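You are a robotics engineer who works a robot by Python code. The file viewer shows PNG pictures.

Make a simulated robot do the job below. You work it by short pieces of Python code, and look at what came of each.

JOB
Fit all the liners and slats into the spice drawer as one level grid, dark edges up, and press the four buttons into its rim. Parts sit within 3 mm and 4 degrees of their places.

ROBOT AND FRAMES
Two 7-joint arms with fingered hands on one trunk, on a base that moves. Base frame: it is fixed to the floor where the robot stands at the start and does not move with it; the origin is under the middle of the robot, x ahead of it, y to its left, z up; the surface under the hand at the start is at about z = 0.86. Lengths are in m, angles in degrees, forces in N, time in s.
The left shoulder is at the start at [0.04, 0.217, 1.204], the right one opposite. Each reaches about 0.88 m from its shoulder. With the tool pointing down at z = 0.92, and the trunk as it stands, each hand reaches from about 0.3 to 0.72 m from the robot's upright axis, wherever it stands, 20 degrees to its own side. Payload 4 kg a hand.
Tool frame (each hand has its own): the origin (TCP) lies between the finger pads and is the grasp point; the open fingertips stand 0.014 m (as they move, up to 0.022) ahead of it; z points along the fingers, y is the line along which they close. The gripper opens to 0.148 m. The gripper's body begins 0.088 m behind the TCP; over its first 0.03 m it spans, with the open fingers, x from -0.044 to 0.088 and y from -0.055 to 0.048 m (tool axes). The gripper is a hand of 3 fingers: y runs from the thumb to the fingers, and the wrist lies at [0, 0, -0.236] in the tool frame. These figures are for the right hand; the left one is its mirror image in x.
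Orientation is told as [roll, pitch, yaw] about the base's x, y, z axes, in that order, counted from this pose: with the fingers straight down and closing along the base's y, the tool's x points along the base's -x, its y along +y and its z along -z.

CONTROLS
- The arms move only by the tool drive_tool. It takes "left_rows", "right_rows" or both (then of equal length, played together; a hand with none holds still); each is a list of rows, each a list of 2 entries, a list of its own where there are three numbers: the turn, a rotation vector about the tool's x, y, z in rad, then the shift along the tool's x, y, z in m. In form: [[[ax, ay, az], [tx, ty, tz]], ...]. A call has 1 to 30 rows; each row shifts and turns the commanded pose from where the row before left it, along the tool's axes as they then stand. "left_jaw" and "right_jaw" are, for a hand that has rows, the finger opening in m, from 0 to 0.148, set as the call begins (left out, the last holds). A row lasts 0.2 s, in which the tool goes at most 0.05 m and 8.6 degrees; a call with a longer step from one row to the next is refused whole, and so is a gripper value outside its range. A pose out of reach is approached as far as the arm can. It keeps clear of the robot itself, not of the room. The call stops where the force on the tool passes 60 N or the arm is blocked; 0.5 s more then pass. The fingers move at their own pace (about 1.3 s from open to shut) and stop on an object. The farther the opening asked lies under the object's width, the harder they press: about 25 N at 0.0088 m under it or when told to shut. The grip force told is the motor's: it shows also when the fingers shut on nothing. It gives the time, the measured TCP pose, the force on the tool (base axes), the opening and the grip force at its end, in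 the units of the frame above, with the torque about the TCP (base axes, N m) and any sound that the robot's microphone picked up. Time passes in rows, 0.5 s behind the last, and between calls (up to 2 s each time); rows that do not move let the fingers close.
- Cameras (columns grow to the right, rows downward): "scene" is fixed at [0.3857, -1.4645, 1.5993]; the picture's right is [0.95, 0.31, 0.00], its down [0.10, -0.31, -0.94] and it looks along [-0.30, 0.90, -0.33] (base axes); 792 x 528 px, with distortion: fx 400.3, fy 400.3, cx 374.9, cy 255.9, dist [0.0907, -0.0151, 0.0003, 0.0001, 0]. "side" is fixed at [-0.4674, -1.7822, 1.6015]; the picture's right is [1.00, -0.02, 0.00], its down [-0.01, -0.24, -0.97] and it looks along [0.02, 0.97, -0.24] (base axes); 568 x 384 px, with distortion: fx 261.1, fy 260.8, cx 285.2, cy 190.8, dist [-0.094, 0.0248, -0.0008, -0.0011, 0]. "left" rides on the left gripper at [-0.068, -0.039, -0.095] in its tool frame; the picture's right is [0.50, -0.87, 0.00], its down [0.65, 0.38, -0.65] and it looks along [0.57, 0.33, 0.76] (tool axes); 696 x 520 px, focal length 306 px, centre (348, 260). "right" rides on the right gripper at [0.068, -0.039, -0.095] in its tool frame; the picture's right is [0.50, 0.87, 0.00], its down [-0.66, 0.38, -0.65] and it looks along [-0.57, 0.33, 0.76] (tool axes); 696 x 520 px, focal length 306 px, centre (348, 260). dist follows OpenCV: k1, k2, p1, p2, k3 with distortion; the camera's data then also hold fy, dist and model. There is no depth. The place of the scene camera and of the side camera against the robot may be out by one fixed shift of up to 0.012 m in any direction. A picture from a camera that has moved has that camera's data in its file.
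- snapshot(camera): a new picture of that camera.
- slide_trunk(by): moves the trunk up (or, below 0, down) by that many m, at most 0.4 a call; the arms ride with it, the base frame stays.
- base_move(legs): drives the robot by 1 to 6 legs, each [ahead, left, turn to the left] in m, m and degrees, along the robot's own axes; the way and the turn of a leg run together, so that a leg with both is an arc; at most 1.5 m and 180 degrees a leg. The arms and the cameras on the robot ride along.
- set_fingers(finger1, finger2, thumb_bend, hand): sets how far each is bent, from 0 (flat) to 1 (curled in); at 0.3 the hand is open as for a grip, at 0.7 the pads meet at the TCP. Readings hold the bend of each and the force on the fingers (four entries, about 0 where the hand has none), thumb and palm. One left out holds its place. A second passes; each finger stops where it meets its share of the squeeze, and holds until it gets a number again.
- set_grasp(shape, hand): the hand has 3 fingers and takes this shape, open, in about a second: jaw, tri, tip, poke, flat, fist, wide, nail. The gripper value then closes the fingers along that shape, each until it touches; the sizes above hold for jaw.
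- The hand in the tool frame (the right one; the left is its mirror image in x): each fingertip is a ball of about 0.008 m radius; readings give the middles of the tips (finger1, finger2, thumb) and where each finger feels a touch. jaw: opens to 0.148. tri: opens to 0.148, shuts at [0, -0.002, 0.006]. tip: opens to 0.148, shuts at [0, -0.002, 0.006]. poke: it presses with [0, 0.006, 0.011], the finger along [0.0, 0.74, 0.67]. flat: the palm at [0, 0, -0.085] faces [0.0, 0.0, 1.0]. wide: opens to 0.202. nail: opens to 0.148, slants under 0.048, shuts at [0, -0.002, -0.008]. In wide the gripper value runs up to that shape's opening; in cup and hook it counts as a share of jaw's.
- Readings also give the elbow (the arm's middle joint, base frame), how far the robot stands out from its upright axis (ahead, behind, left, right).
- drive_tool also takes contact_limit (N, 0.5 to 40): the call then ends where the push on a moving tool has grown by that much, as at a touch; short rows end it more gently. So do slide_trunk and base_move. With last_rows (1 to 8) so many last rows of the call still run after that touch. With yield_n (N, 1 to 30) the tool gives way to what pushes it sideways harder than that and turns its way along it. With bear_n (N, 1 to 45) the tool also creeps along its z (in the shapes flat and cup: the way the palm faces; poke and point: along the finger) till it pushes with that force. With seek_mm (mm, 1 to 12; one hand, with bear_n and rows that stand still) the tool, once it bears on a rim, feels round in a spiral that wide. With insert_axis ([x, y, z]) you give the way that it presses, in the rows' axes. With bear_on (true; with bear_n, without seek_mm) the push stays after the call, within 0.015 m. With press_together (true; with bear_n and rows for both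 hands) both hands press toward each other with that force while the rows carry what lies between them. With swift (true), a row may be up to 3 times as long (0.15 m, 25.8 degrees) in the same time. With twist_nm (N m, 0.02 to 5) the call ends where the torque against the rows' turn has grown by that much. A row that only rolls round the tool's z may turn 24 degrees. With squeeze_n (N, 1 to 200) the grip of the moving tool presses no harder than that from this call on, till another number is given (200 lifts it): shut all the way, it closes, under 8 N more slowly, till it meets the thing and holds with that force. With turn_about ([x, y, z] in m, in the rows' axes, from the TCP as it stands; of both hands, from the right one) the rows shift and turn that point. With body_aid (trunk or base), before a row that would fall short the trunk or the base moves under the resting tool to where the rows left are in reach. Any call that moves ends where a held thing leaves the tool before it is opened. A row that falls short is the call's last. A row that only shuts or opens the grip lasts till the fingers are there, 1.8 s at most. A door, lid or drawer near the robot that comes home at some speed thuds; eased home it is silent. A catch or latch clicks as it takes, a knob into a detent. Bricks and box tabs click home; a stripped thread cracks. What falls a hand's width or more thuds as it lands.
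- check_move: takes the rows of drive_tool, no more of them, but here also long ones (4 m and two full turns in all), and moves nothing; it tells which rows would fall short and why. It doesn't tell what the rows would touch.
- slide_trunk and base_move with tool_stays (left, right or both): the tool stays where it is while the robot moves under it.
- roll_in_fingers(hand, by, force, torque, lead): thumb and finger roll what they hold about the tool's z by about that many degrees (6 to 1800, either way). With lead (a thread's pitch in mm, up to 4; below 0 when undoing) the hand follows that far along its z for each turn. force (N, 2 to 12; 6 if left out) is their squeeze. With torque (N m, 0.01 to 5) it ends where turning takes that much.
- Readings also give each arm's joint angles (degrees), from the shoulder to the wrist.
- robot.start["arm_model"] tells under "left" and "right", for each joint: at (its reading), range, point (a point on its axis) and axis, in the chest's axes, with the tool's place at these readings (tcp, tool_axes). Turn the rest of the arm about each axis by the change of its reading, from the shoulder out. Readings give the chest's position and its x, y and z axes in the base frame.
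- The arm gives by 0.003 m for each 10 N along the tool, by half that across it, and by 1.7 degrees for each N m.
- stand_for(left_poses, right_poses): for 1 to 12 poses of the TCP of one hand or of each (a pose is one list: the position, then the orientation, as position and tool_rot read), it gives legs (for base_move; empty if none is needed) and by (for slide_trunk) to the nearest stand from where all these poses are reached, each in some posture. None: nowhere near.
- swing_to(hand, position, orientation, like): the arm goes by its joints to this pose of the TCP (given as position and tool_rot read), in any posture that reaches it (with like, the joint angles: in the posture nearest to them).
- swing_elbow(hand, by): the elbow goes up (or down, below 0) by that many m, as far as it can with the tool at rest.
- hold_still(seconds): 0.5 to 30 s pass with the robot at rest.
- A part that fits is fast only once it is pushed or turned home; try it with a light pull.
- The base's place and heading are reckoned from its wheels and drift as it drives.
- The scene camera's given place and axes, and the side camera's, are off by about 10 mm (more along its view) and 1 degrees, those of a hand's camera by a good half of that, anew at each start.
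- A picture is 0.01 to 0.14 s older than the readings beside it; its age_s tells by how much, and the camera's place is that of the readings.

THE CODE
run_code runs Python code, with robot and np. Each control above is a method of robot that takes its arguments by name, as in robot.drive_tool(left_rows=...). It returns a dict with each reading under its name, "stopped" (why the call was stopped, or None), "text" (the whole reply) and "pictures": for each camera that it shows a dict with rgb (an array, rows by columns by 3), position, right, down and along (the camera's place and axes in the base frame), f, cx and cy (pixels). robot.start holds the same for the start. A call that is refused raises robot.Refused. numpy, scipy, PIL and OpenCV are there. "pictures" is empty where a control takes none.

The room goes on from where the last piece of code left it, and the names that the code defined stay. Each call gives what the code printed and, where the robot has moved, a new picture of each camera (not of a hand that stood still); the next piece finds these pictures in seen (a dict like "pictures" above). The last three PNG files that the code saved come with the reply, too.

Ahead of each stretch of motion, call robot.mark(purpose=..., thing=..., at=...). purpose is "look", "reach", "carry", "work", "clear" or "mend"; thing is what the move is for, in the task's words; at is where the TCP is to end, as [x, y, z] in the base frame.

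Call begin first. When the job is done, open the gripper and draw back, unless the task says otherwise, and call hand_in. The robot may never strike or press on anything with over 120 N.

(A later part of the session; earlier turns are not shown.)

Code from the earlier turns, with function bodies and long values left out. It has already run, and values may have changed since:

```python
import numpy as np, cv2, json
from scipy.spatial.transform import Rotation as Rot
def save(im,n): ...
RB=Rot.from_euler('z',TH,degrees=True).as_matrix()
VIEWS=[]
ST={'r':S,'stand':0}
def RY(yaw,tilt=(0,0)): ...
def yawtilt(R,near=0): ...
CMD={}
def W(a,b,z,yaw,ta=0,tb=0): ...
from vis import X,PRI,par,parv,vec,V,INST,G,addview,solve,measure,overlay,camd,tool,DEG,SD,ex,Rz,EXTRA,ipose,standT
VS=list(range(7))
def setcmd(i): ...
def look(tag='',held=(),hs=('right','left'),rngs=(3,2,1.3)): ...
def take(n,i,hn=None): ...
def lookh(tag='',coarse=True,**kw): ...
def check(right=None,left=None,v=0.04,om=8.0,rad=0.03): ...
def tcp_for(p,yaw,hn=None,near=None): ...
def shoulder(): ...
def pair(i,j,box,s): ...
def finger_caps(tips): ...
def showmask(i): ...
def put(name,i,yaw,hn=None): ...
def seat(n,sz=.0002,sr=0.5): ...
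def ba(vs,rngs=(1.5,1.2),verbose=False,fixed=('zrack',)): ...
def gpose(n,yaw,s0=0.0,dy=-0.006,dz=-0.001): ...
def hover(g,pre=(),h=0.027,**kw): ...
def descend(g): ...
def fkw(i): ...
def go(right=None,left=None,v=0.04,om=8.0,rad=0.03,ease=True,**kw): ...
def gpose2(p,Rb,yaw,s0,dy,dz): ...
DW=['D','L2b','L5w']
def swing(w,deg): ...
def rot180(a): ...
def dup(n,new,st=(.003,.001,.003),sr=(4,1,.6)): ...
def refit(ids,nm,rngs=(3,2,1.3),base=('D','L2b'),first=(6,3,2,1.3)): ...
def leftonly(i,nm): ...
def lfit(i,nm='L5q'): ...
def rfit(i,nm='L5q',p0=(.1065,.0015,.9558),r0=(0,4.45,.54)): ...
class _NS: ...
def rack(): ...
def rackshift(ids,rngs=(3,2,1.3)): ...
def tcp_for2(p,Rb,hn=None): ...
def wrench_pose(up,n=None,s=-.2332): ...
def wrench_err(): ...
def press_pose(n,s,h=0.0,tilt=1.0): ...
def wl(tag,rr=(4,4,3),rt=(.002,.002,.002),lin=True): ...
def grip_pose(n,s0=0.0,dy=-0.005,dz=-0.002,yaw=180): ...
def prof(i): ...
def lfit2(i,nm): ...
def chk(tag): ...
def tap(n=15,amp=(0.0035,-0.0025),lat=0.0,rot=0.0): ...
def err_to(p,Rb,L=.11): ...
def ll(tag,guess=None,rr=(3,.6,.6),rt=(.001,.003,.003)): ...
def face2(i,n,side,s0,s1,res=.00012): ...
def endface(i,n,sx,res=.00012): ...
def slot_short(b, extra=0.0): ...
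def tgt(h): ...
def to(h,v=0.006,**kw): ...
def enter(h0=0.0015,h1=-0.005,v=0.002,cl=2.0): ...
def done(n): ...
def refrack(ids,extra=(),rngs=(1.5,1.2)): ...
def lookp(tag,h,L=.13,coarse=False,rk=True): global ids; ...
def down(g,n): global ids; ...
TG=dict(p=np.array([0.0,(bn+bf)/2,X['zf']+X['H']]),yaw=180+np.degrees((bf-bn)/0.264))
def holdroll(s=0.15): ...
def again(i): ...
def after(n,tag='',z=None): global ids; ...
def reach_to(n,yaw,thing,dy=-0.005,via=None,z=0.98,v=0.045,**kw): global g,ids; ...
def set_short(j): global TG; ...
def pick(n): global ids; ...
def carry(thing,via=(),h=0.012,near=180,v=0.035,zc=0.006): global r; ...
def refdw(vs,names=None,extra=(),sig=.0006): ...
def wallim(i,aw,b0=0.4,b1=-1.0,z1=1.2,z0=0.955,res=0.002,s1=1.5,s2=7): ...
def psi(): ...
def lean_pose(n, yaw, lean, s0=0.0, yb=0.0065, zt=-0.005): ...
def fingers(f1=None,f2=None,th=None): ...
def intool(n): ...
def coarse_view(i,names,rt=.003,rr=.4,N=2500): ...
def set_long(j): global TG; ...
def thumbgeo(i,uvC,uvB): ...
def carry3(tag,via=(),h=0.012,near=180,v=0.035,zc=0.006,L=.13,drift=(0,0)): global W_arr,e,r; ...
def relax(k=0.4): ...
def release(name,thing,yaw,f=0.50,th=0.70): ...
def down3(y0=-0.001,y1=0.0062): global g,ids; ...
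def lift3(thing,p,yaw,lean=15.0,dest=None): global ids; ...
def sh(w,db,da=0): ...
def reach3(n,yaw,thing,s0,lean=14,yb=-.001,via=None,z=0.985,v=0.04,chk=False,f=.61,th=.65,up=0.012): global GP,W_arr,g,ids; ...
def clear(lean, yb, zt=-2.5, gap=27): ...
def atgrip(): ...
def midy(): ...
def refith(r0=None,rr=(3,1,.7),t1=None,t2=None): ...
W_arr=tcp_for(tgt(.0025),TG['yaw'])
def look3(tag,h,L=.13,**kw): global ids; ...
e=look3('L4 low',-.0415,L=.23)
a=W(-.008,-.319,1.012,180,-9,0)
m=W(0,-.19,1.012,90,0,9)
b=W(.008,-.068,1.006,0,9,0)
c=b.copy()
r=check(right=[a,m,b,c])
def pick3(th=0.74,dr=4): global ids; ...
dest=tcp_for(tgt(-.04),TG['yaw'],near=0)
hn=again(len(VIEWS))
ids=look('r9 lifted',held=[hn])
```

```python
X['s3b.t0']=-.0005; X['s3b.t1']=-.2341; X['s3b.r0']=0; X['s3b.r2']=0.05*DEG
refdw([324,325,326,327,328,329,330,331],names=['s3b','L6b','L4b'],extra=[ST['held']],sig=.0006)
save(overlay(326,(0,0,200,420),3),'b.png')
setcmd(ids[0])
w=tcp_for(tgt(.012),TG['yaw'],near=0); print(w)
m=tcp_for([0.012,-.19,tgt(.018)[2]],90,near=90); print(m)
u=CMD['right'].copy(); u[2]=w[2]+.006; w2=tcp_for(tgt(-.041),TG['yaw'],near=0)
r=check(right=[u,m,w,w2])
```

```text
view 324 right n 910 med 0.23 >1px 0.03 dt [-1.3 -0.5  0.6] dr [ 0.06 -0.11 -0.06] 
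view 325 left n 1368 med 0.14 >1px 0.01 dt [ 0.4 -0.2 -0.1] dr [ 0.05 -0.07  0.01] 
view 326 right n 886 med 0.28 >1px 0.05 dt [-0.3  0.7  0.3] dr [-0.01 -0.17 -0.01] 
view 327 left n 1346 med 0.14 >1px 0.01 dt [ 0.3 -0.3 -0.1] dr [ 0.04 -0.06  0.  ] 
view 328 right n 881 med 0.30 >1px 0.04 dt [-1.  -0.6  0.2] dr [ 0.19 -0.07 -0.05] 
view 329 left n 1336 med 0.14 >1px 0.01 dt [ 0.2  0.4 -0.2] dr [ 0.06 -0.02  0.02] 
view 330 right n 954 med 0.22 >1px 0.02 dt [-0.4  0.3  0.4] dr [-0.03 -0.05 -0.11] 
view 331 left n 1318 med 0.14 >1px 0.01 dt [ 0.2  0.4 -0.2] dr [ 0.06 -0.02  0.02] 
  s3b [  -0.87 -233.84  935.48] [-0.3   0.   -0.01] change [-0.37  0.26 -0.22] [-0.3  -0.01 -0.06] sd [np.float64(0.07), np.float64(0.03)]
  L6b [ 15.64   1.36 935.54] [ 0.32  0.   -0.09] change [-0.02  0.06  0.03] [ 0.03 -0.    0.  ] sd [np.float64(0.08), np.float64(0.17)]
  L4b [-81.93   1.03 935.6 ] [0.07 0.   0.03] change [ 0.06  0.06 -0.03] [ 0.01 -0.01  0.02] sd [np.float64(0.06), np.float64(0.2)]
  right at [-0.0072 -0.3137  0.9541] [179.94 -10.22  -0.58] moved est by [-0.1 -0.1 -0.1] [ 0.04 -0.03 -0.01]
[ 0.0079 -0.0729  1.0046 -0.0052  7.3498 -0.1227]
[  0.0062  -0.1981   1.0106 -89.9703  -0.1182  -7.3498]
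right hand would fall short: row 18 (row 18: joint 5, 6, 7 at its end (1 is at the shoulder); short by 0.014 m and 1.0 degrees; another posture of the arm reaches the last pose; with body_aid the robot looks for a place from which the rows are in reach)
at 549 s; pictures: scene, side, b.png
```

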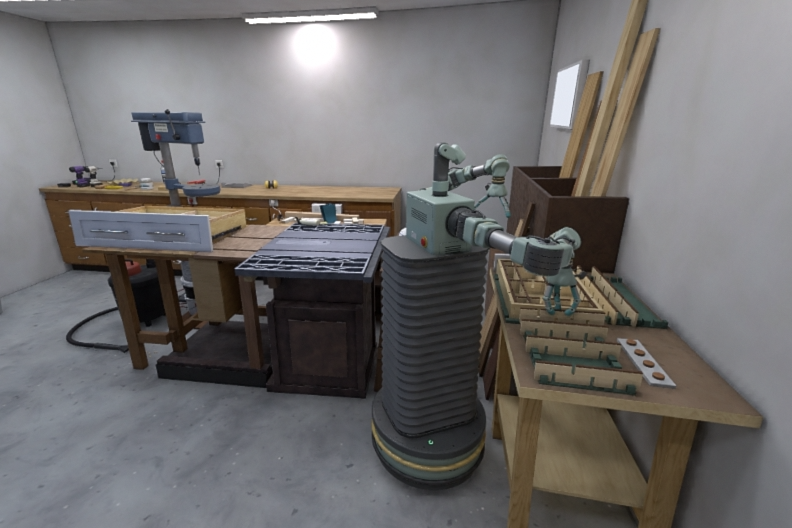

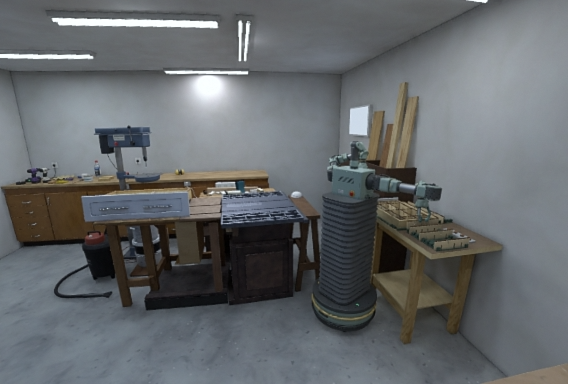

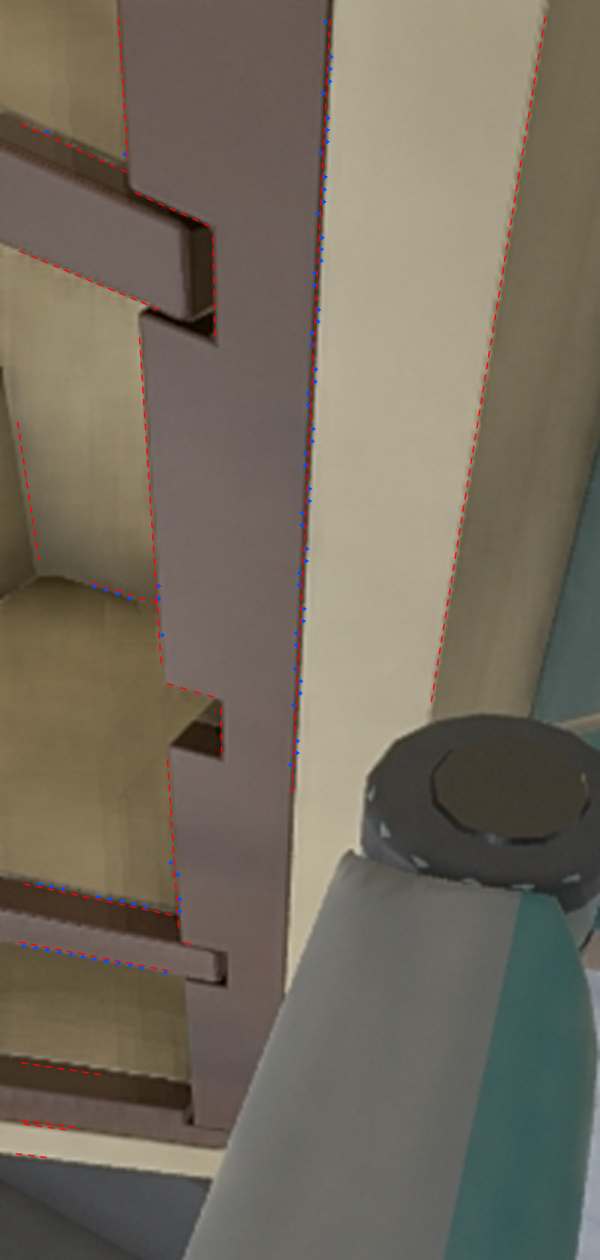

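```python
m=tcp_for([0.0,-.195,tgt(.018)[2]],-90,near=90); print(m)
r=check(right=[u,m,w,w2])
if 'every row is in reach' in r['text']:
    def carry3(tag,via=(),h=0.012,near=180,v=0.035,zc=0.006,L=.13,drift=(0,0),om=7.5):
        global r,e,W_arr
        w=tcp_for(tgt(h),TG['yaw'],near=near); c=CMD['right'].copy()
        u2=c.copy(); u2[2]=w[2]+zc; u2[:2]+=drift; u3=w.copy(); u3[2]+=zc
        prev=(via[-1] if len(via) else u2); d=u3[:2]-prev[:2]; f=0.03/np.linalg.norm(d); u3[:2]-=f*d
        if len(via): u3[3:]-=0.5*f*(u3[3:]-prev[3:])
        r=go(right=[u2]+list(via)+[u3,w],v=v,om=om,rad=0.012,still=1); W_arr=w
        e=look3(tag,h,L=L)
    carry3('r9 over place',via=[m],near=0)
    save(overlay(ids[0]),'a.png'); save(overlay(ids[1],(200,180,560,460),4),'b.png')
```

```text
[ 0.0058 -0.1869  1.0106 90.0297  0.1182  7.3498]
every row is in reach
t=555.3 right cmd [ 0.0079 -0.0729  1.0046] [-0.01  7.35 -0.12] err [-0.2 -1.8 -1.8  0.2 -0.2  0.2] F [-0.4 -0.5 -1. ] T [-0.01  0.01  0.  ] w 0.0148 g 16.5 q [  71   59  -59  130 -133  125  144]
   ['stops so far: 1, the hardest at 65 N']
view 332 right n 1253 med 0.28 >1px 0.07 dt [ 0.2  0.5 -0.1] dr [ 0.11 -0.08 -0.03] 
view 333 left n 1191 med 0.14 >1px 0.03 dt [ 0.1  0.3 -0. ] dr [ 0.08 -0.02  0.02] 
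  right at [ 0.0075 -0.0724  1.0036] [0.21 7.26 0.02] moved est by [-0.5  0.5 -1. ] [ 0.21 -0.09  0.14]
  left at [-0.1693  0.3601  1.1301] [145.97  -0.18  -0.23] moved est by [-0.5  0.3  0.1] [ 0.01 -0.   -0.03]
  coarse s9h332 [-0.1  0.1  0.6] [-1.15 -0.28  0.21] score 0.71
view 332 right n 1475 med 0.24 >1px 0.04 dt [ 0.2  0.5 -0.1] dr [ 0.11 -0.08 -0.03] 
view 333 left n 1249 med 0.15 >1px 0.01 dt [ 0.2  0.3 -0.1] dr [ 0.08 -0.02  0.02] 
  right at [ 0.0075 -0.0724  1.0036] [0.21 7.26 0.02] moved est by [ 0. -0.  0.] [-0.  0.  0.]
s9h332.t0=7.99(0.06)  s9h332.t1=5.63(0.04)  s9h332.t2=-3.02(0.07)  s9h332.r0=1.00(0.06)  s9h332.r1=-0.56(0.05)  s9h332.r2=0.10(0.03)
  s9h332 top-mid [  -0.5  -67.3 1007.3] yaw -179.54 up tilt(a,b) 0.34 -1.26 bottom ends [-132.9  -67.   948.1] [131.1 -64.9 946.6]
board in tool [ 8.   5.6 -3. ] tips in board frame [[16.6, -10.3, -8.2], [-30.9, -10.7, -7.5], [-8.2, 8.6, -9.3]]
  pts {'right': 260, 'left': 74}
  err top-mid [-0.3 -0.1 -0.6] bottom -s [-0.7  2.3 -1.3] +s [-0.7  0.1  0.1] rot [1.26 0.33 0.5 ]
  tips [[24.7, 15.0, 6.1], [-22.8, 15.6, 5.8], [-0.2, -3.9, 5.4]] ff [8.0, 7.9, 0.1, 0.1, 15.9, 0.0] w 0.0148 g 16.5 [('right_touch', [[0.0225, 0.0084, 0.0046], [-0.0239, 0.0089, 0.0059], [-0.0001, 0.0014, 0.0052]])]
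at 555 s; pictures: scene, right, side, a.png, b.png
```

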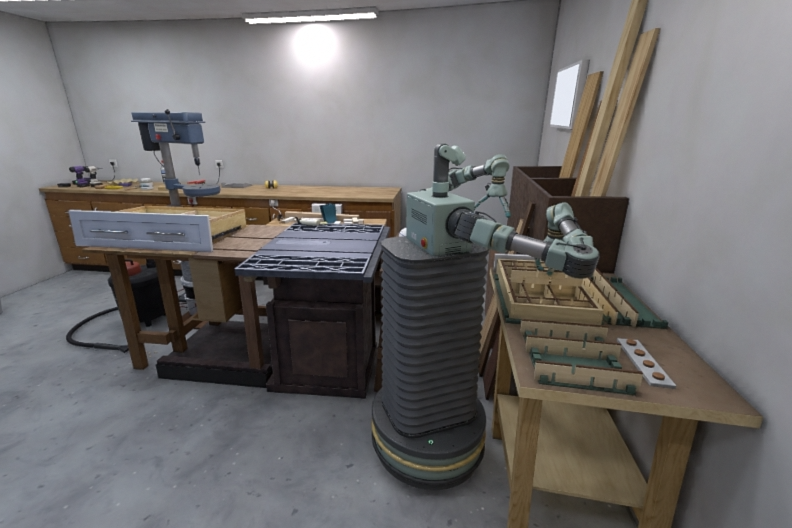

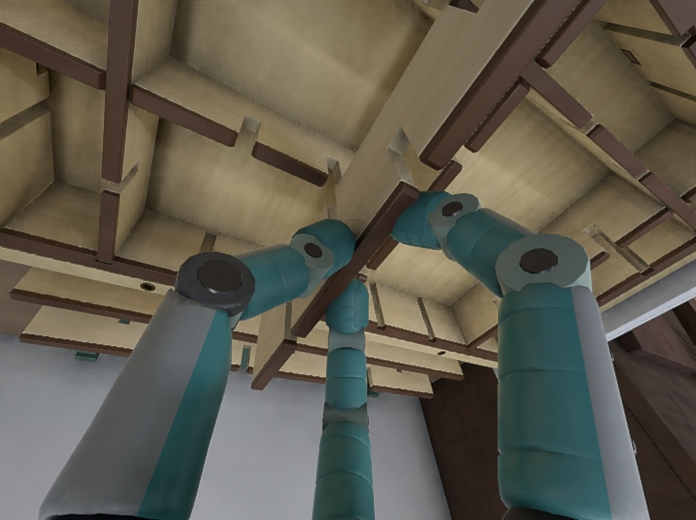

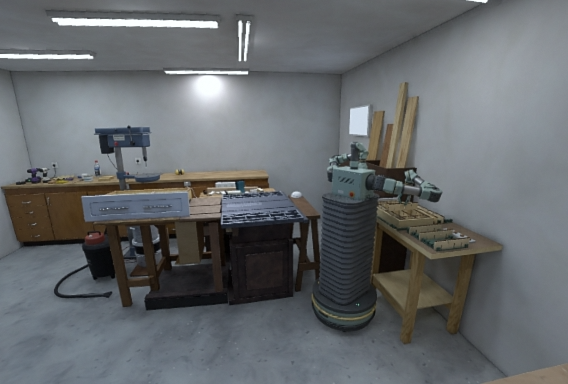

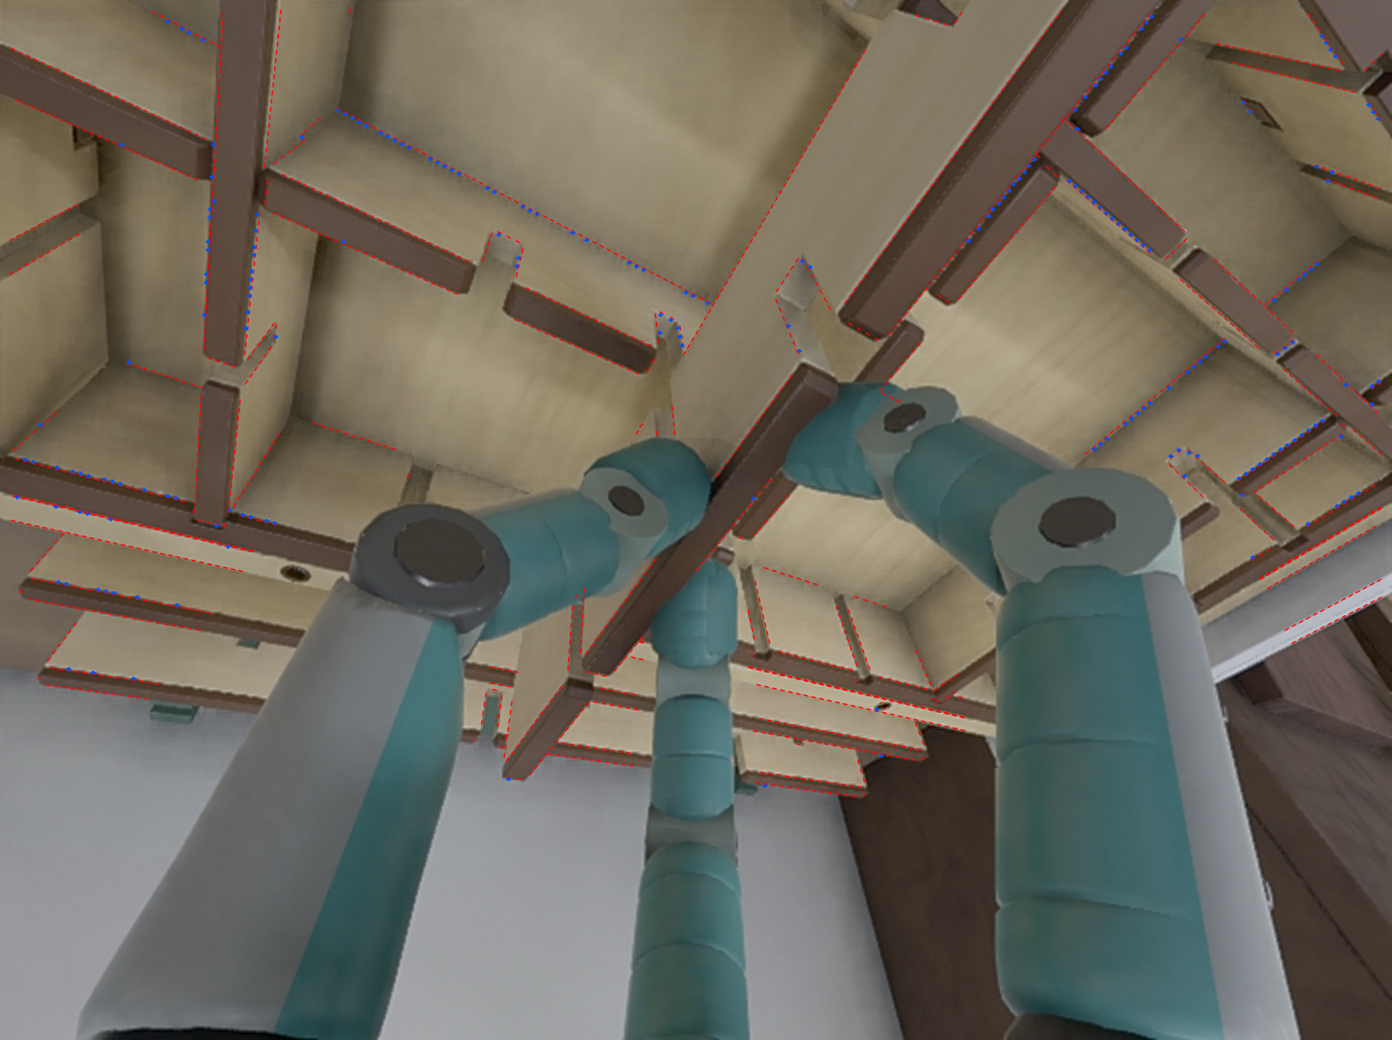

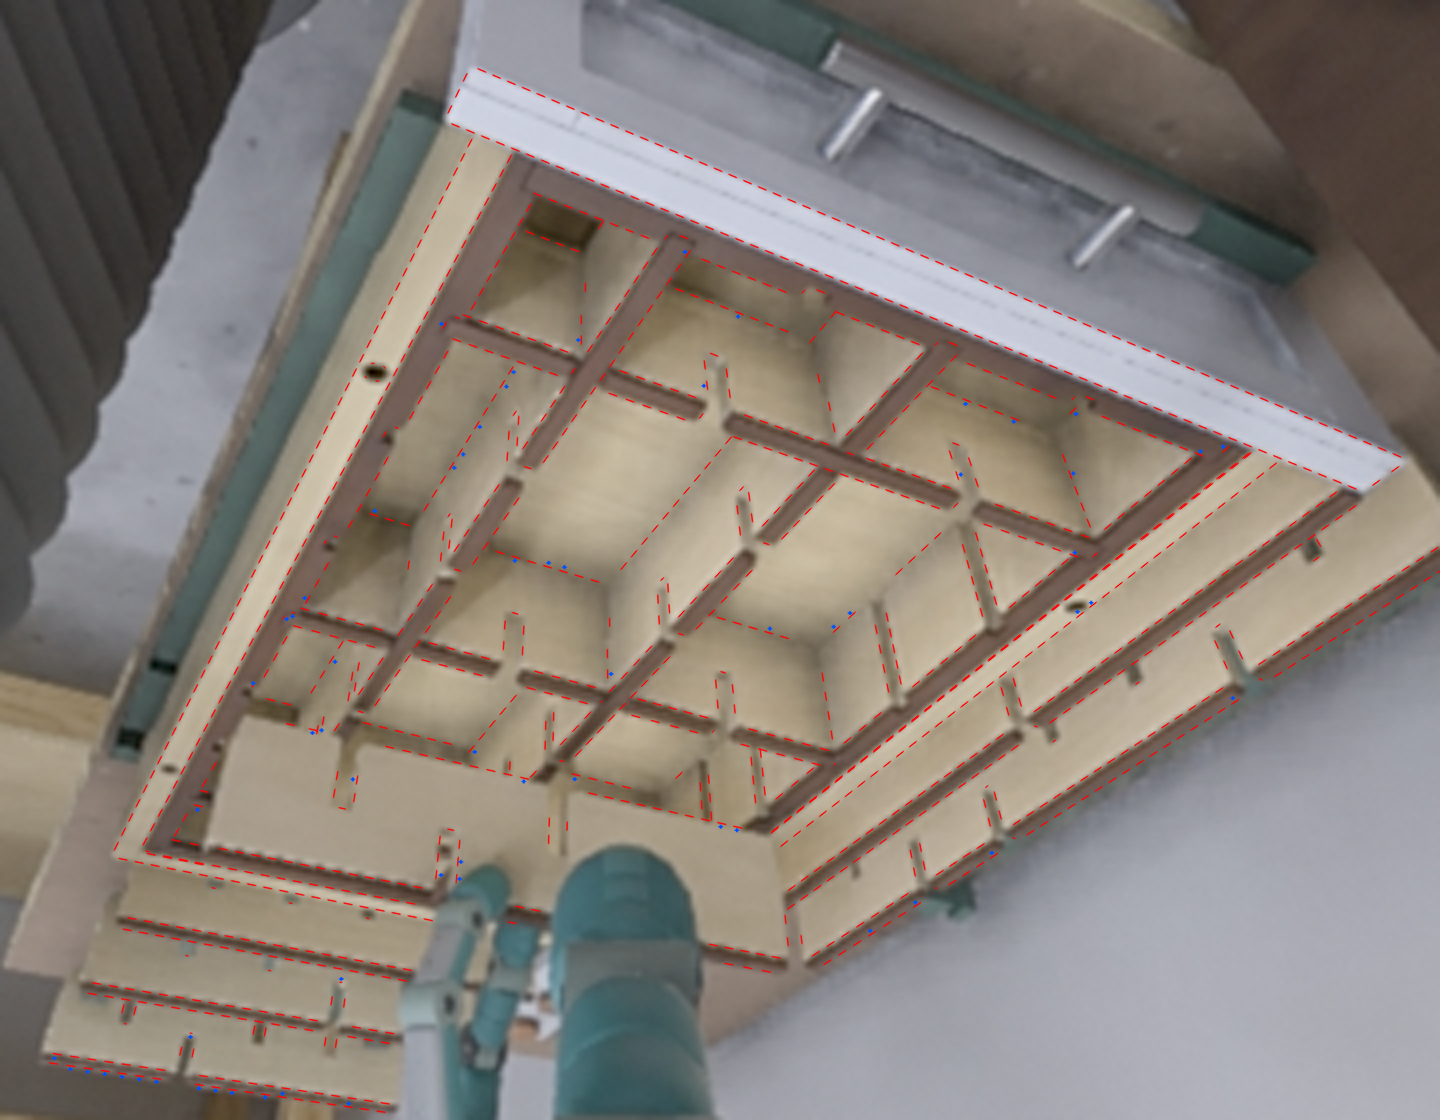

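```python
def elbow():
    Rs,ts=standT(ST['stand']); return Rs@(np.array(ST['r']['right_elbow'])@RB)+ts
print('elbow',elbow())
refdw([332,333,330,326,322,323,320,314,315,312,310],names=['s2b','s4b','s6b','L6b','L4b','L2b','L5b'],extra=[ST['held']],sig=.0005)
def cross_short(j):
    b=X['gb%d'%j]; i=VS[-1]
    for n in ('L2b','L5b','L4b','L6b','L3b','L1b'):
        if n in DW:
            p,R=ipose(n,i); s=np.sign(R[1,0]); print(n,((p+R@[s*b,0,0])*1e3).round(2),((p+R@[s*b,0,-.03])*1e3).round(2))
cross_short(2); set_short(2); setcmd(ids[0]); err_to(tgt(.012),Rz(TG['yaw']*DEG),L=.13)
```

```text
elbow [ 0.0125 -0.3722  1.1545]
view 332 right n 1481 med 0.20 >1px 0.04 dt [0.1 0.6 0. ] dr [ 0.09 -0.08 -0.06] 
view 333 left n 1241 med 0.15 >1px 0.01 dt [0.1 0.3 0.1] dr [0.09 0.   0.03] 
view 330 right n 956 med 0.20 >1px 0.01 dt [-0.4  0.3  0.4] dr [-0.03 -0.05 -0.11] 
view 326 right n 892 med 0.30 >1px 0.03 dt [-0.3  0.7  0.4] dr [-0.01 -0.19  0.01] 
view 322 right n 1518 med 0.28 >1px 0.02 dt [-0.1  0.5  0.6] dr [ 0.05  0.03 -0.11] 
view 323 left n 1044 med 0.14 >1px 0.01 dt [ 0.7 -0.3 -0.5] dr [-0.01  0.01 -0.06] 
view 320 right n 1441 med 0.28 >1px 0.02 dt [-0.1  0.6  0.6] dr [ 0.05  0.04 -0.13] 
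view 314 right n 1501 med 0.21 >1px 0.01 dt [-0.7 -0.1 -0.1] dr [-0.07 -0.01  0.05] 
view 315 left n 1118 med 0.14 >1px 0.01 dt [ 0.8 -0.2 -0.4] dr [-0.    0.03 -0.06] 
view 312 right n 1485 med 0.21 >1px 0.01 dt [-0.3  0.3 -0.3] dr [-0.06 -0.06  0.01] 
view 310 right n 1453 med 0.20 >1px 0.01 dt [-0.5  0.3 -0.3] dr [-0.08 -0.02 -0.06] 
  s2b [  -0.6  -175.18  935.35] [1.13 0.01 0.15] change [ 0.09 -0.59 -0.09] [-0.42  0.02  0.26] sd [np.float64(0.06), np.float64(0.06)]
  s4b [ -0.83  -7.42 935.44] [ 0.21 -0.03  0.12] change [-0.21  0.26  0.2 ] [ 0.16 -0.04  0.14] sd [np.float64(0.05), np.float64(0.07)]
  s6b [ -0.68 168.16 935.28] [ 1.   -0.    0.15] change [-0.34 -0.07 -0.16] [-0.22  0.01  0.16] sd [np.float64(0.09), np.float64(0.07)]
  L6b [ 15.6    0.87 935.53] [-0.88 -0.   -0.12] change [-0.04 -0.49 -0.01] [-1.2  -0.   -0.03] sd [np.float64(0.04), np.float64(0.05)]
  L4b [-82.1    0.59 935.68] [-0.28 -0.04  0.02] change [-0.17 -0.44  0.08] [-0.35 -0.05 -0.01] sd [np.float64(0.03), np.float64(0.07)]
  L2b [-133.92    0.61  935.64] [-0.1   0.09  0.02] change [-0.09 -0.24  0.14] [-0.64  0.11 -0.01] sd [np.float64(0.02), np.float64(0.15)]
  L5b [133.97   0.67 935.23] [-0.87  0.01 -0.06] change [-0.01 -0.02 -0.27] [-0.72  0.01 -0.07] sd [np.float64(0.06), np.float64(0.04)]
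L2b [-133.89  -67.33  935.74] [-133.84  -67.37  905.74]
L5b [133.9  -67.27 935.25] [134.35 -67.28 905.25]
L4b [-82.07 -67.35 935.63] [-81.93 -67.33 905.63]
L6b [ 15.45 -67.07 935.53] [ 15.92 -67.07 905.54]
target {'p': array([-0.0002, -0.0673,  0.9355]), 'yaw': np.float64(180.0118207508615)} -0.06732502320708617 -0.06726973185303174
  right at [ 0.0074 -0.0724  1.0037] [0.18 7.23 0.01] moved est by [-0.1  0.1  0.1] [-0.03 -0.02 -0.01]
  err top-mid [-0.4  0.1 -0.5] bottom -s [-0.8  2.4 -1.3] +s [-0.8  0.4  0.3] rot [1.24 0.37 0.44]
at 555 s; pictures: none, as the robot has not moved
```

```python
TG['p'][0]=0.0; relax(0.3); r=to(.0025,v=.005); e=look3('r9 at 2.5',.0025)
```

```text
t=556.6 right cmd [ 0.0079 -0.0726  0.9949] [-0.24  5.99 -0.4 ] err [ 0.4 -0.3 -1.3  0.2  0.1  0.3] F [-0.4  0.2 -0.5] T [-0.04 -0.05  0.  ] w 0.0148 g 15.7 q [  71   59  -60  130 -134  125  144]
   ['stops so far: 1, the hardest at 65 N']
view 334 right n 1293 med 0.22 >1px 0.06 dt [0.8 1.3 0.6] dr [ 0.06 -0.06  0.  ] 
view 335 left n 1190 med 0.14 >1px 0.02 dt [0.2 0.4 0.2] dr [0.1  0.01 0.03] 
  right at [ 0.0082 -0.0714  0.9954] [-0.23  6.14 -0.16] moved est by [0.2 1.2 0.6] [0.01 0.14 0.24]
  left at [-0.1692  0.3602  1.1303] [145.98  -0.17  -0.19] moved est by [0.1 0.2 0.2] [0.01 0.   0.04]
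  coarse s9h334 [-0.1 -0.3 -0.3] [ 0.2   0.09 -0.06] score 0.71
view 334 right n 1535 med 0.20 >1px 0.02 dt [0.9 1.3 0.6] dr [ 0.07 -0.06  0.  ] 
view 335 left n 1246 med 0.15 >1px 0.01 dt [0.2 0.4 0.2] dr [0.1  0.01 0.03] 
  right at [ 0.0082 -0.0714  0.9954] [-0.22  6.14 -0.17] moved est by [ 0.  0. -0.] [ 0.    0.01 -0.  ]
s9h334.t0=8.16(0.06)  s9h334.t1=5.68(0.04)  s9h334.t2=-2.93(0.07)  s9h334.r0=1.01(0.06)  s9h334.r1=-0.44(0.05)  s9h334.r2=0.03(0.03)
  s9h334 top-mid [  0.  -66.  998.9] yaw 179.95 up tilt(a,b) 0.08 -0.13 bottom ends [-132.1  -65.8  939.1] [131.9 -66.  938.7]
board in tool [ 8.2  5.7 -2.9] tips in board frame [[16.5, -10.3, -8.1], [-31.0, -10.7, -7.5], [-8.4, 8.7, -9.3]]
  pts {'right': 277, 'left': 71}
  err top-mid [0.  1.3 0.5] bottom -s [-0.1  1.2  0.3] +s [-0.1  1.5  0.7] rot [ 0.13  0.08 -0.07]
  tips [[24.7, 15.0, 6.1], [-22.8, 15.6, 5.8], [-0.2, -3.9, 5.4]] ff [7.9, 7.8, 0.0, 0.0, 15.8, 0.0] w 0.0148 g 15.7 [('right_touch', [[0.0229, 0.0092, 0.0043], [-0.0231, 0.0097, 0.0058], [0.0002, 0.0005, 0.0047]])]
at 557 s; pictures: scene, right, side
```

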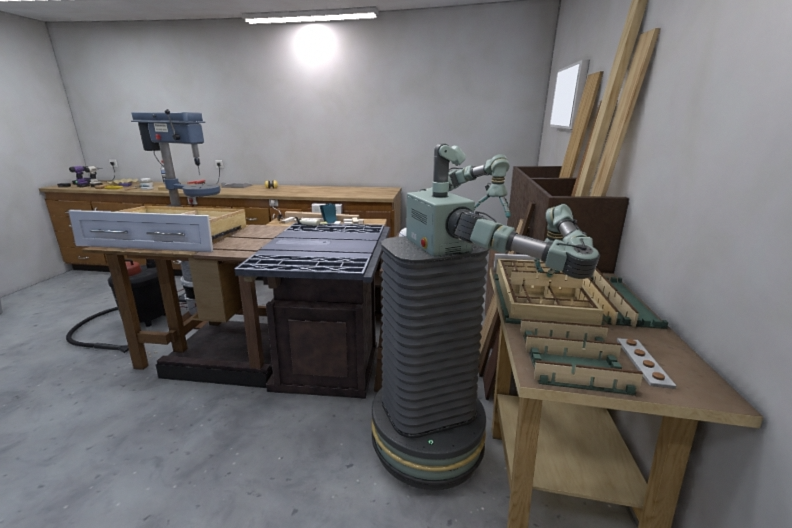

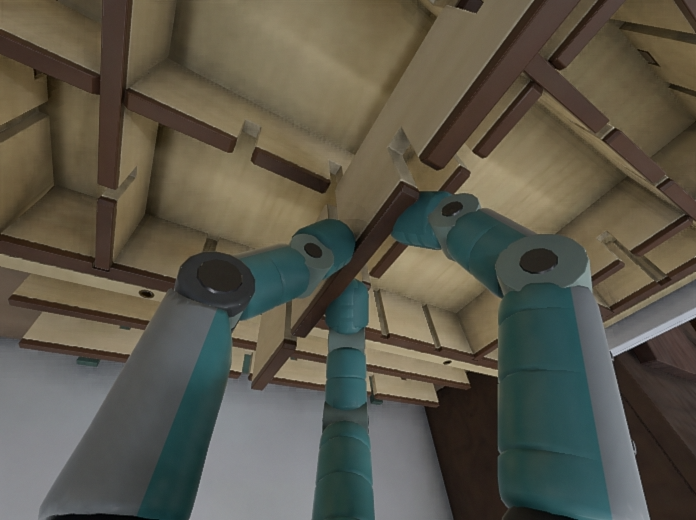

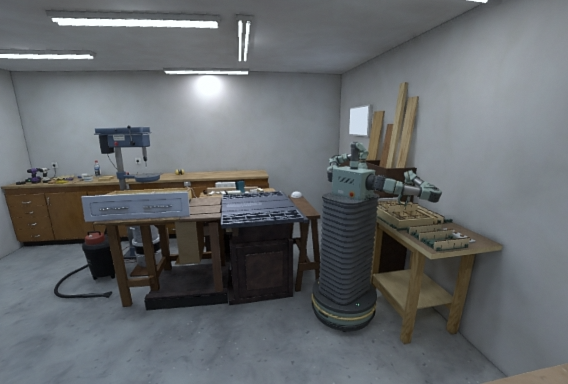

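```python
r=enter(h0=.0018,h1=-.004,v=.0015); e=look3('r9 entered',-.004)
```

```text
t=558.4 right cmd [ 0.0082 -0.0727  0.9884] [-0.15  6.01 -0.24] err [ 0.1 -1.5 -1.9  0.  -0.4 -0.3] F [ 0.5 -0.2 -1.3] T [-0.01 -0.04  0.02] w 0.0148 g 15.4 q [  70   59  -61  131 -135  125  145]
   ['stops so far: 1, the hardest at 65 N']
view 336 right n 1279 med 0.24 >1px 0.06 dt [0.2 0.6 0.5] dr [ 0.02  0.   -0.07] 
view 337 left n 1198 med 0.14 >1px 0.02 dt [0.2 0.4 0.2] dr [0.1  0.01 0.03] 
  right at [ 0.0079 -0.0725  0.987 ] [-0.2   5.72 -0.71] moved est by [-0.2  0.1 -1.4] [-0.04 -0.3  -0.47]
  left at [-0.1691  0.3603  1.1302] [145.98  -0.18  -0.18] moved est by [ 0.   0.1 -0.1] [ 0.   -0.01  0.  ]
  coarse s9h336 [-0.1  0.2  0.2] [-0.28 -0.04 -0.05] score 0.70
view 336 right n 1501 med 0.21 >1px 0.02 dt [0.2 0.6 0.5] dr [ 0.02  0.   -0.07] 
view 337 left n 1249 med 0.14 >1px 0.01 dt [0.2 0.3 0.1] dr [0.1  0.01 0.03] 
  right at [ 0.0079 -0.0725  0.9871] [-0.2   5.72 -0.71] moved est by [-0. -0.  0.] [0. 0. 0.]
s9h336.t0=8.15(0.06)  s9h336.t1=5.59(0.04)  s9h336.t2=-3.00(0.07)  s9h336.r0=0.70(0.06)  s9h336.r1=-0.46(0.05)  s9h336.r2=0.05(0.03)
  s9h336 top-mid [ -0.2 -67.2 990.5] yaw 179.98 up tilt(a,b) -0.45 -0.02 bottom ends [-131.8  -67.2  929.5] [132.2 -67.3 931.5]
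board in tool [ 8.2  5.6 -3. ] tips in board frame [[16.5, -10.3, -8.2], [-31.0, -10.7, -7.6], [-8.4, 8.6, -9.3]]
  pts {'right': 270, 'left': 65}
  err top-mid [-0.2  0.1 -1.4] bottom -s [ 0.2 -0.  -0.4] +s [ 0.2  0.2 -2.5] rot [ 0.02 -0.45 -0.04]
  tips [[24.7, 15.0, 6.1], [-22.8, 15.6, 5.8], [-0.2, -3.9, 5.4]] ff [7.9, 7.9, 0.0, 0.0, 15.7, 0.1] w 0.0148 g 15.4 [('right_touch', [[0.0223, 0.0088, 0.0053], [-0.0239, 0.0092, 0.0062], [0.0002, 0.0017, 0.0051]])]
at 558 s; pictures: scene, right, side
```

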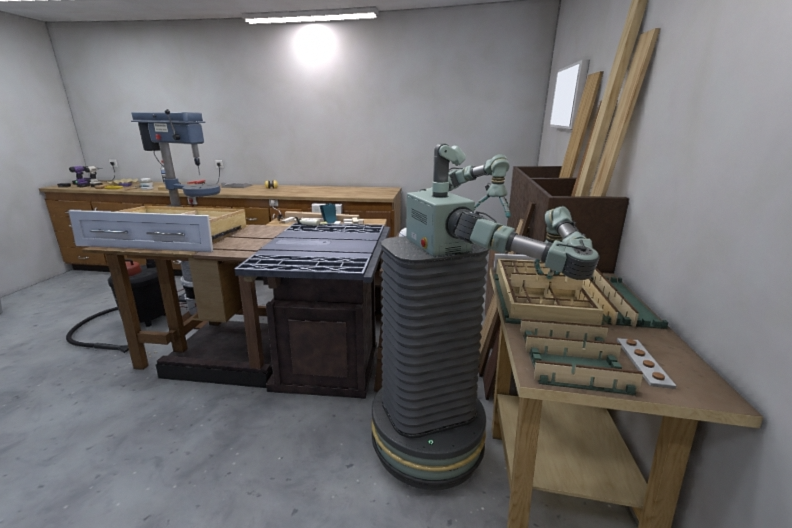

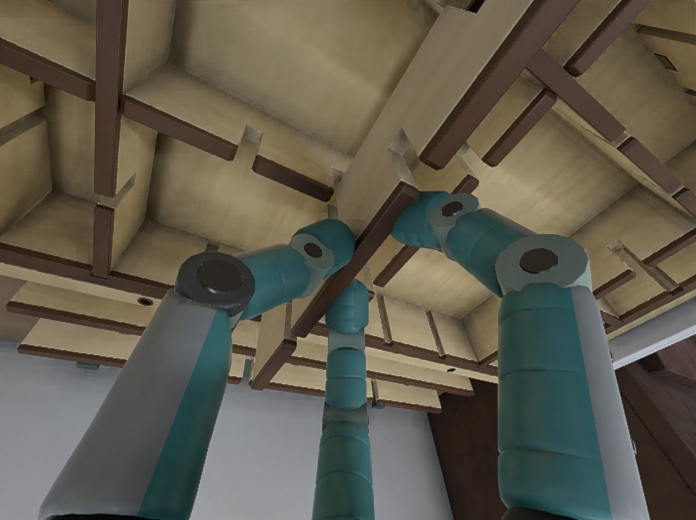

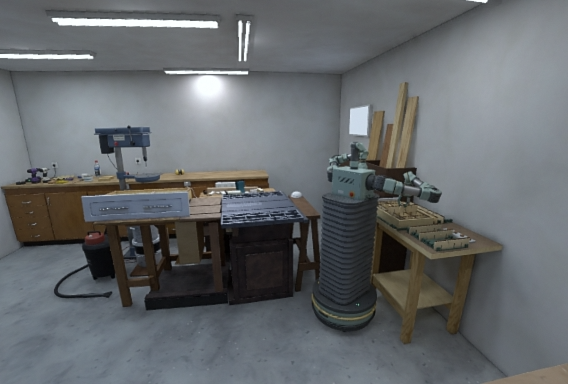

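```python
r=to(-.027,v=.007,contact_limit=4); e=look3('r9 before mesh',-.027)
if not r['stopped'] and np.abs(e[:,0]).max()<1.6:
    r=to(-.040,v=.003,contact_limit=4); e=look3('r9 low',-.040)
```

```text
t=559.9 right cmd [ 0.0081 -0.0726  0.9654] [-0.18  5.7  -0.26] err [ 0.6 -1.6  0.   0.  -0.1  0.2] F [ 0.8 -0.5  0.1] T [ 0.01  0.01 -0.01] w 0.0148 g 15.4 q [  67   59  -61  130 -137  122  145]
   ['stops so far: 1, the hardest at 65 N']
view 338 right n 1248 med 0.26 >1px 0.06 dt [-1.   0.8  0.1] dr [-0.13 -0.03  0.05] 
view 339 left n 1201 med 0.14 >1px 0.02 dt [0.1 0.3 0.1] dr [0.1  0.01 0.03] 
  right at [ 0.009  -0.0732  0.9657] [-0.23  5.63 -0.17] moved est by [ 0.8 -0.6  0.3] [-0.05 -0.07  0.09]
  left at [-0.1692  0.3603  1.1302] [145.98  -0.18  -0.19] moved est by [-0.  0. -0.] [-0.   -0.   -0.01]
  coarse s9h338 [-0.2  0.3  0.3] [-1.    0.08  0.07] score 0.70
view 338 right n 1473 med 0.22 >1px 0.02 dt [-1.   0.8  0.1] dr [-0.14 -0.03  0.05] 
view 339 left n 1247 med 0.14 >1px 0.01 dt [0.1 0.3 0.2] dr [0.1  0.01 0.03] 
  right at [ 0.009  -0.0731  0.9658] [-0.23  5.62 -0.17] moved est by [-0.  0.  0.] [-0.   -0.01 -0.01]
s9h338.t0=8.02(0.06)  s9h338.t1=5.50(0.04)  s9h338.t2=-2.93(0.07)  s9h338.r0=-0.27(0.06)  s9h338.r1=-0.47(0.05)  s9h338.r2=0.10(0.03)
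  s9h338 top-mid [  1.  -67.9 969.2] yaw -179.98 up tilt(a,b) 0.11 -0.89 bottom ends [-131.2  -67.   909.4] [132.8 -66.9 909. ]
board in tool [ 8.   5.5 -2.9] tips in board frame [[16.6, -10.3, -8.3], [-30.9, -10.6, -7.7], [-8.2, 8.7, -9.0]]
  pts {'right': 262, 'left': 61}
  err top-mid [ 1.  -0.6  0.3] bottom -s [0.8 0.3 0. ] +s [0.8 0.3 0.5] rot [0.89 0.11 0.01]
  tips [[24.7, 15.0, 6.1], [-22.8, 15.6, 5.8], [-0.2, -3.9, 5.4]] ff [7.8, 8.0, 0.1, 0.1, 15.4, 0.0] w 0.0148 g 15.4 [('right_touch', [[0.0232, 0.0097, 0.0053], [-0.023, 0.0095, 0.0059], [-0.0006, 0.0006, 0.0055]])]
t=561.6 right cmd [ 0.008  -0.0726  0.9526] [-0.23  4.73 -0.28] err [-0.6  0.5  0.7 -0.1  0.4  0.2] F [ 2.7 -1.2  0.8] T [-0.04  0.05 -0.03] w 0.0143 g 15.9 q [  65   58  -62  130 -138  121  146]
   ['stops so far: 1, the hardest at 65 N']
view 340 right n 1104 med 0.39 >1px 0.06 dt [ 0.1  1.4 -0. ] dr [-0.03 -0.09 -0.05] 
view 341 left n 1209 med 0.14 >1px 0.02 dt [0.5 0.4 0.2] dr [0.09 0.02 0.01] 
  right at [ 0.0072 -0.072   0.9536] [-0.25  5.05 -0.14] moved est by [-0.8  0.6  1.1] [-0.01  0.32  0.14]
  left at [-0.1686  0.3601  1.1302] [145.96  -0.17  -0.16] moved est by [ 0.6 -0.2  0. ] [-0.02  0.01  0.03]
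  coarse s9h340 [-0.6 -0.2 -0.2] [ 1.03 -0.42  0.08] score 0.66
view 340 right n 1370 med 0.31 >1px 0.02 dt [ 0.3  1.6 -0.2] dr [-0.03 -0.12 -0.09] 
view 341 left n 1239 med 0.14 >1px 0.01 dt [0.5 0.4 0.2] dr [0.09 0.02 0.01] 
  right at [ 0.0074 -0.0718  0.9535] [-0.28  5.06 -0.18] moved est by [ 0.1  0.2 -0.2] [-0.04  0.01 -0.03]
s9h340.t0=7.96(0.08)  s9h340.t1=5.31(0.04)  s9h340.t2=-3.05(0.08)  s9h340.r0=0.47(0.06)  s9h340.r1=-0.61(0.05)  s9h340.r2=0.18(0.03)
  s9h340 top-mid [ -0.6 -66.7 957. ] yaw -179.96 up tilt(a,b) 0.25 0.41 bottom ends [-132.8  -67.2  897.5] [131.2 -67.  896.4]
board in tool [ 8.   5.3 -3. ] tips in board frame [[15.3, -9.5, -7.0], [-30.9, -10.9, -7.6], [-8.2, 8.4, -9.2]]
  pts {'right': 211, 'left': 46}
  err top-mid [-0.6  0.6  1. ] bottom -s [-0.8  0.2  0.5] +s [-0.8  0.1  1.6] rot [-0.41  0.25  0.03]
  tips [[23.4, 14.0, 4.7], [-22.8, 15.6, 5.8], [-0.2, -3.9, 5.4]] ff [7.6, 8.0, 0.1, 0.1, 16.6, 0.1] w 0.0143 g 15.9 [('right_touch', [[0.0234, 0.0096, 0.0052], [-0.0229, 0.0083, 0.0057], [-0.0005, 0.0008, 0.0049]])]
at 562 s; pictures: scene, right, side
```

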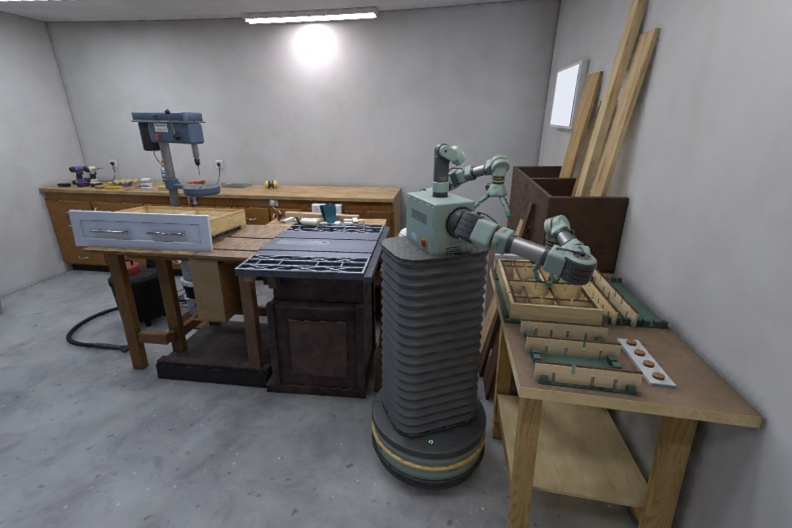

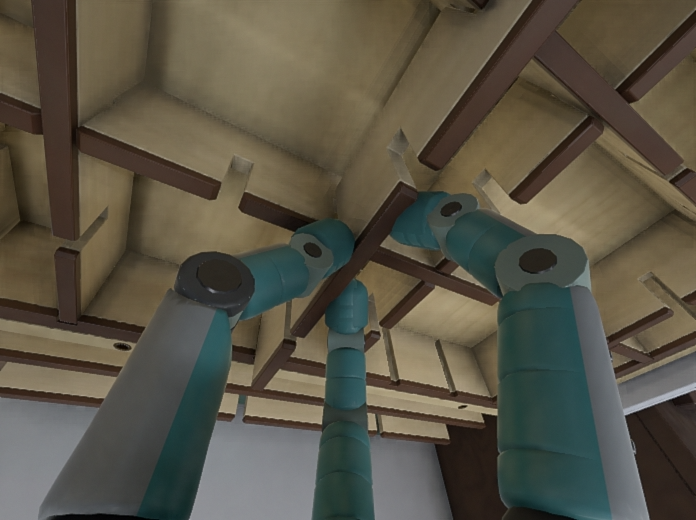

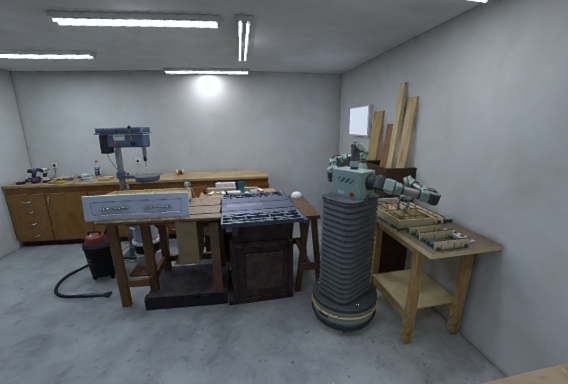

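```python
release('s9b','short slat',180,f=.57,th=.655)
```

```text
t=562.8 None bend [0.56, 0.56, 0.65] fingers F [-0.2 -0.5 -0.6] T [0.01 0.01 0.  ]
  tips [[30.2, 17.0, 6.3], [-29.8, 16.3, 5.7], [-0.2, -17.3, 5.4]] ff [0.0, 0.0, 0.1, 0.0, 0.0, 0.1] w 0.03 g 0.1 []
[]
view 342 right n 1155 med 0.37 >1px 0.07 dt [0.4 1.3 0.1] dr [-0.08 -0.14 -0.02] 
view 343 left n 1228 med 0.14 >1px 0.03 dt [0.2 0.4 0.2] dr [0.1  0.01 0.02] 
  right at [ 0.006  -0.0717  0.9529] [-0.21  5.06 -0.11] moved est by [-1.4  0.  -0.6] [0.08 0.   0.07]
  left at [-0.1692  0.3605  1.1302] [145.99  -0.19  -0.19] moved est by [-0.6  0.4 -0.1] [ 0.03 -0.01 -0.03]
view 342 right n 1491 med 0.29 >1px 0.03 dt [0.4 1.7 0. ] dr [-0.08 -0.16 -0.05] 
view 343 left n 1260 med 0.13 >1px 0.01 dt [0.2 0.4 0.2] dr [0.09 0.01 0.02] 
  s9b top-mid [ -0.3 -67.3 935.4] yaw 179.82 up tilt(a,b) -0.02 -1.06 bottom ends [-132.3  -65.8  875.3] [131.7 -66.6 875.4]
  pts {'right': 216, 'left': 46}
at 563 s; pictures: scene, right, side, a.png, b.png
```

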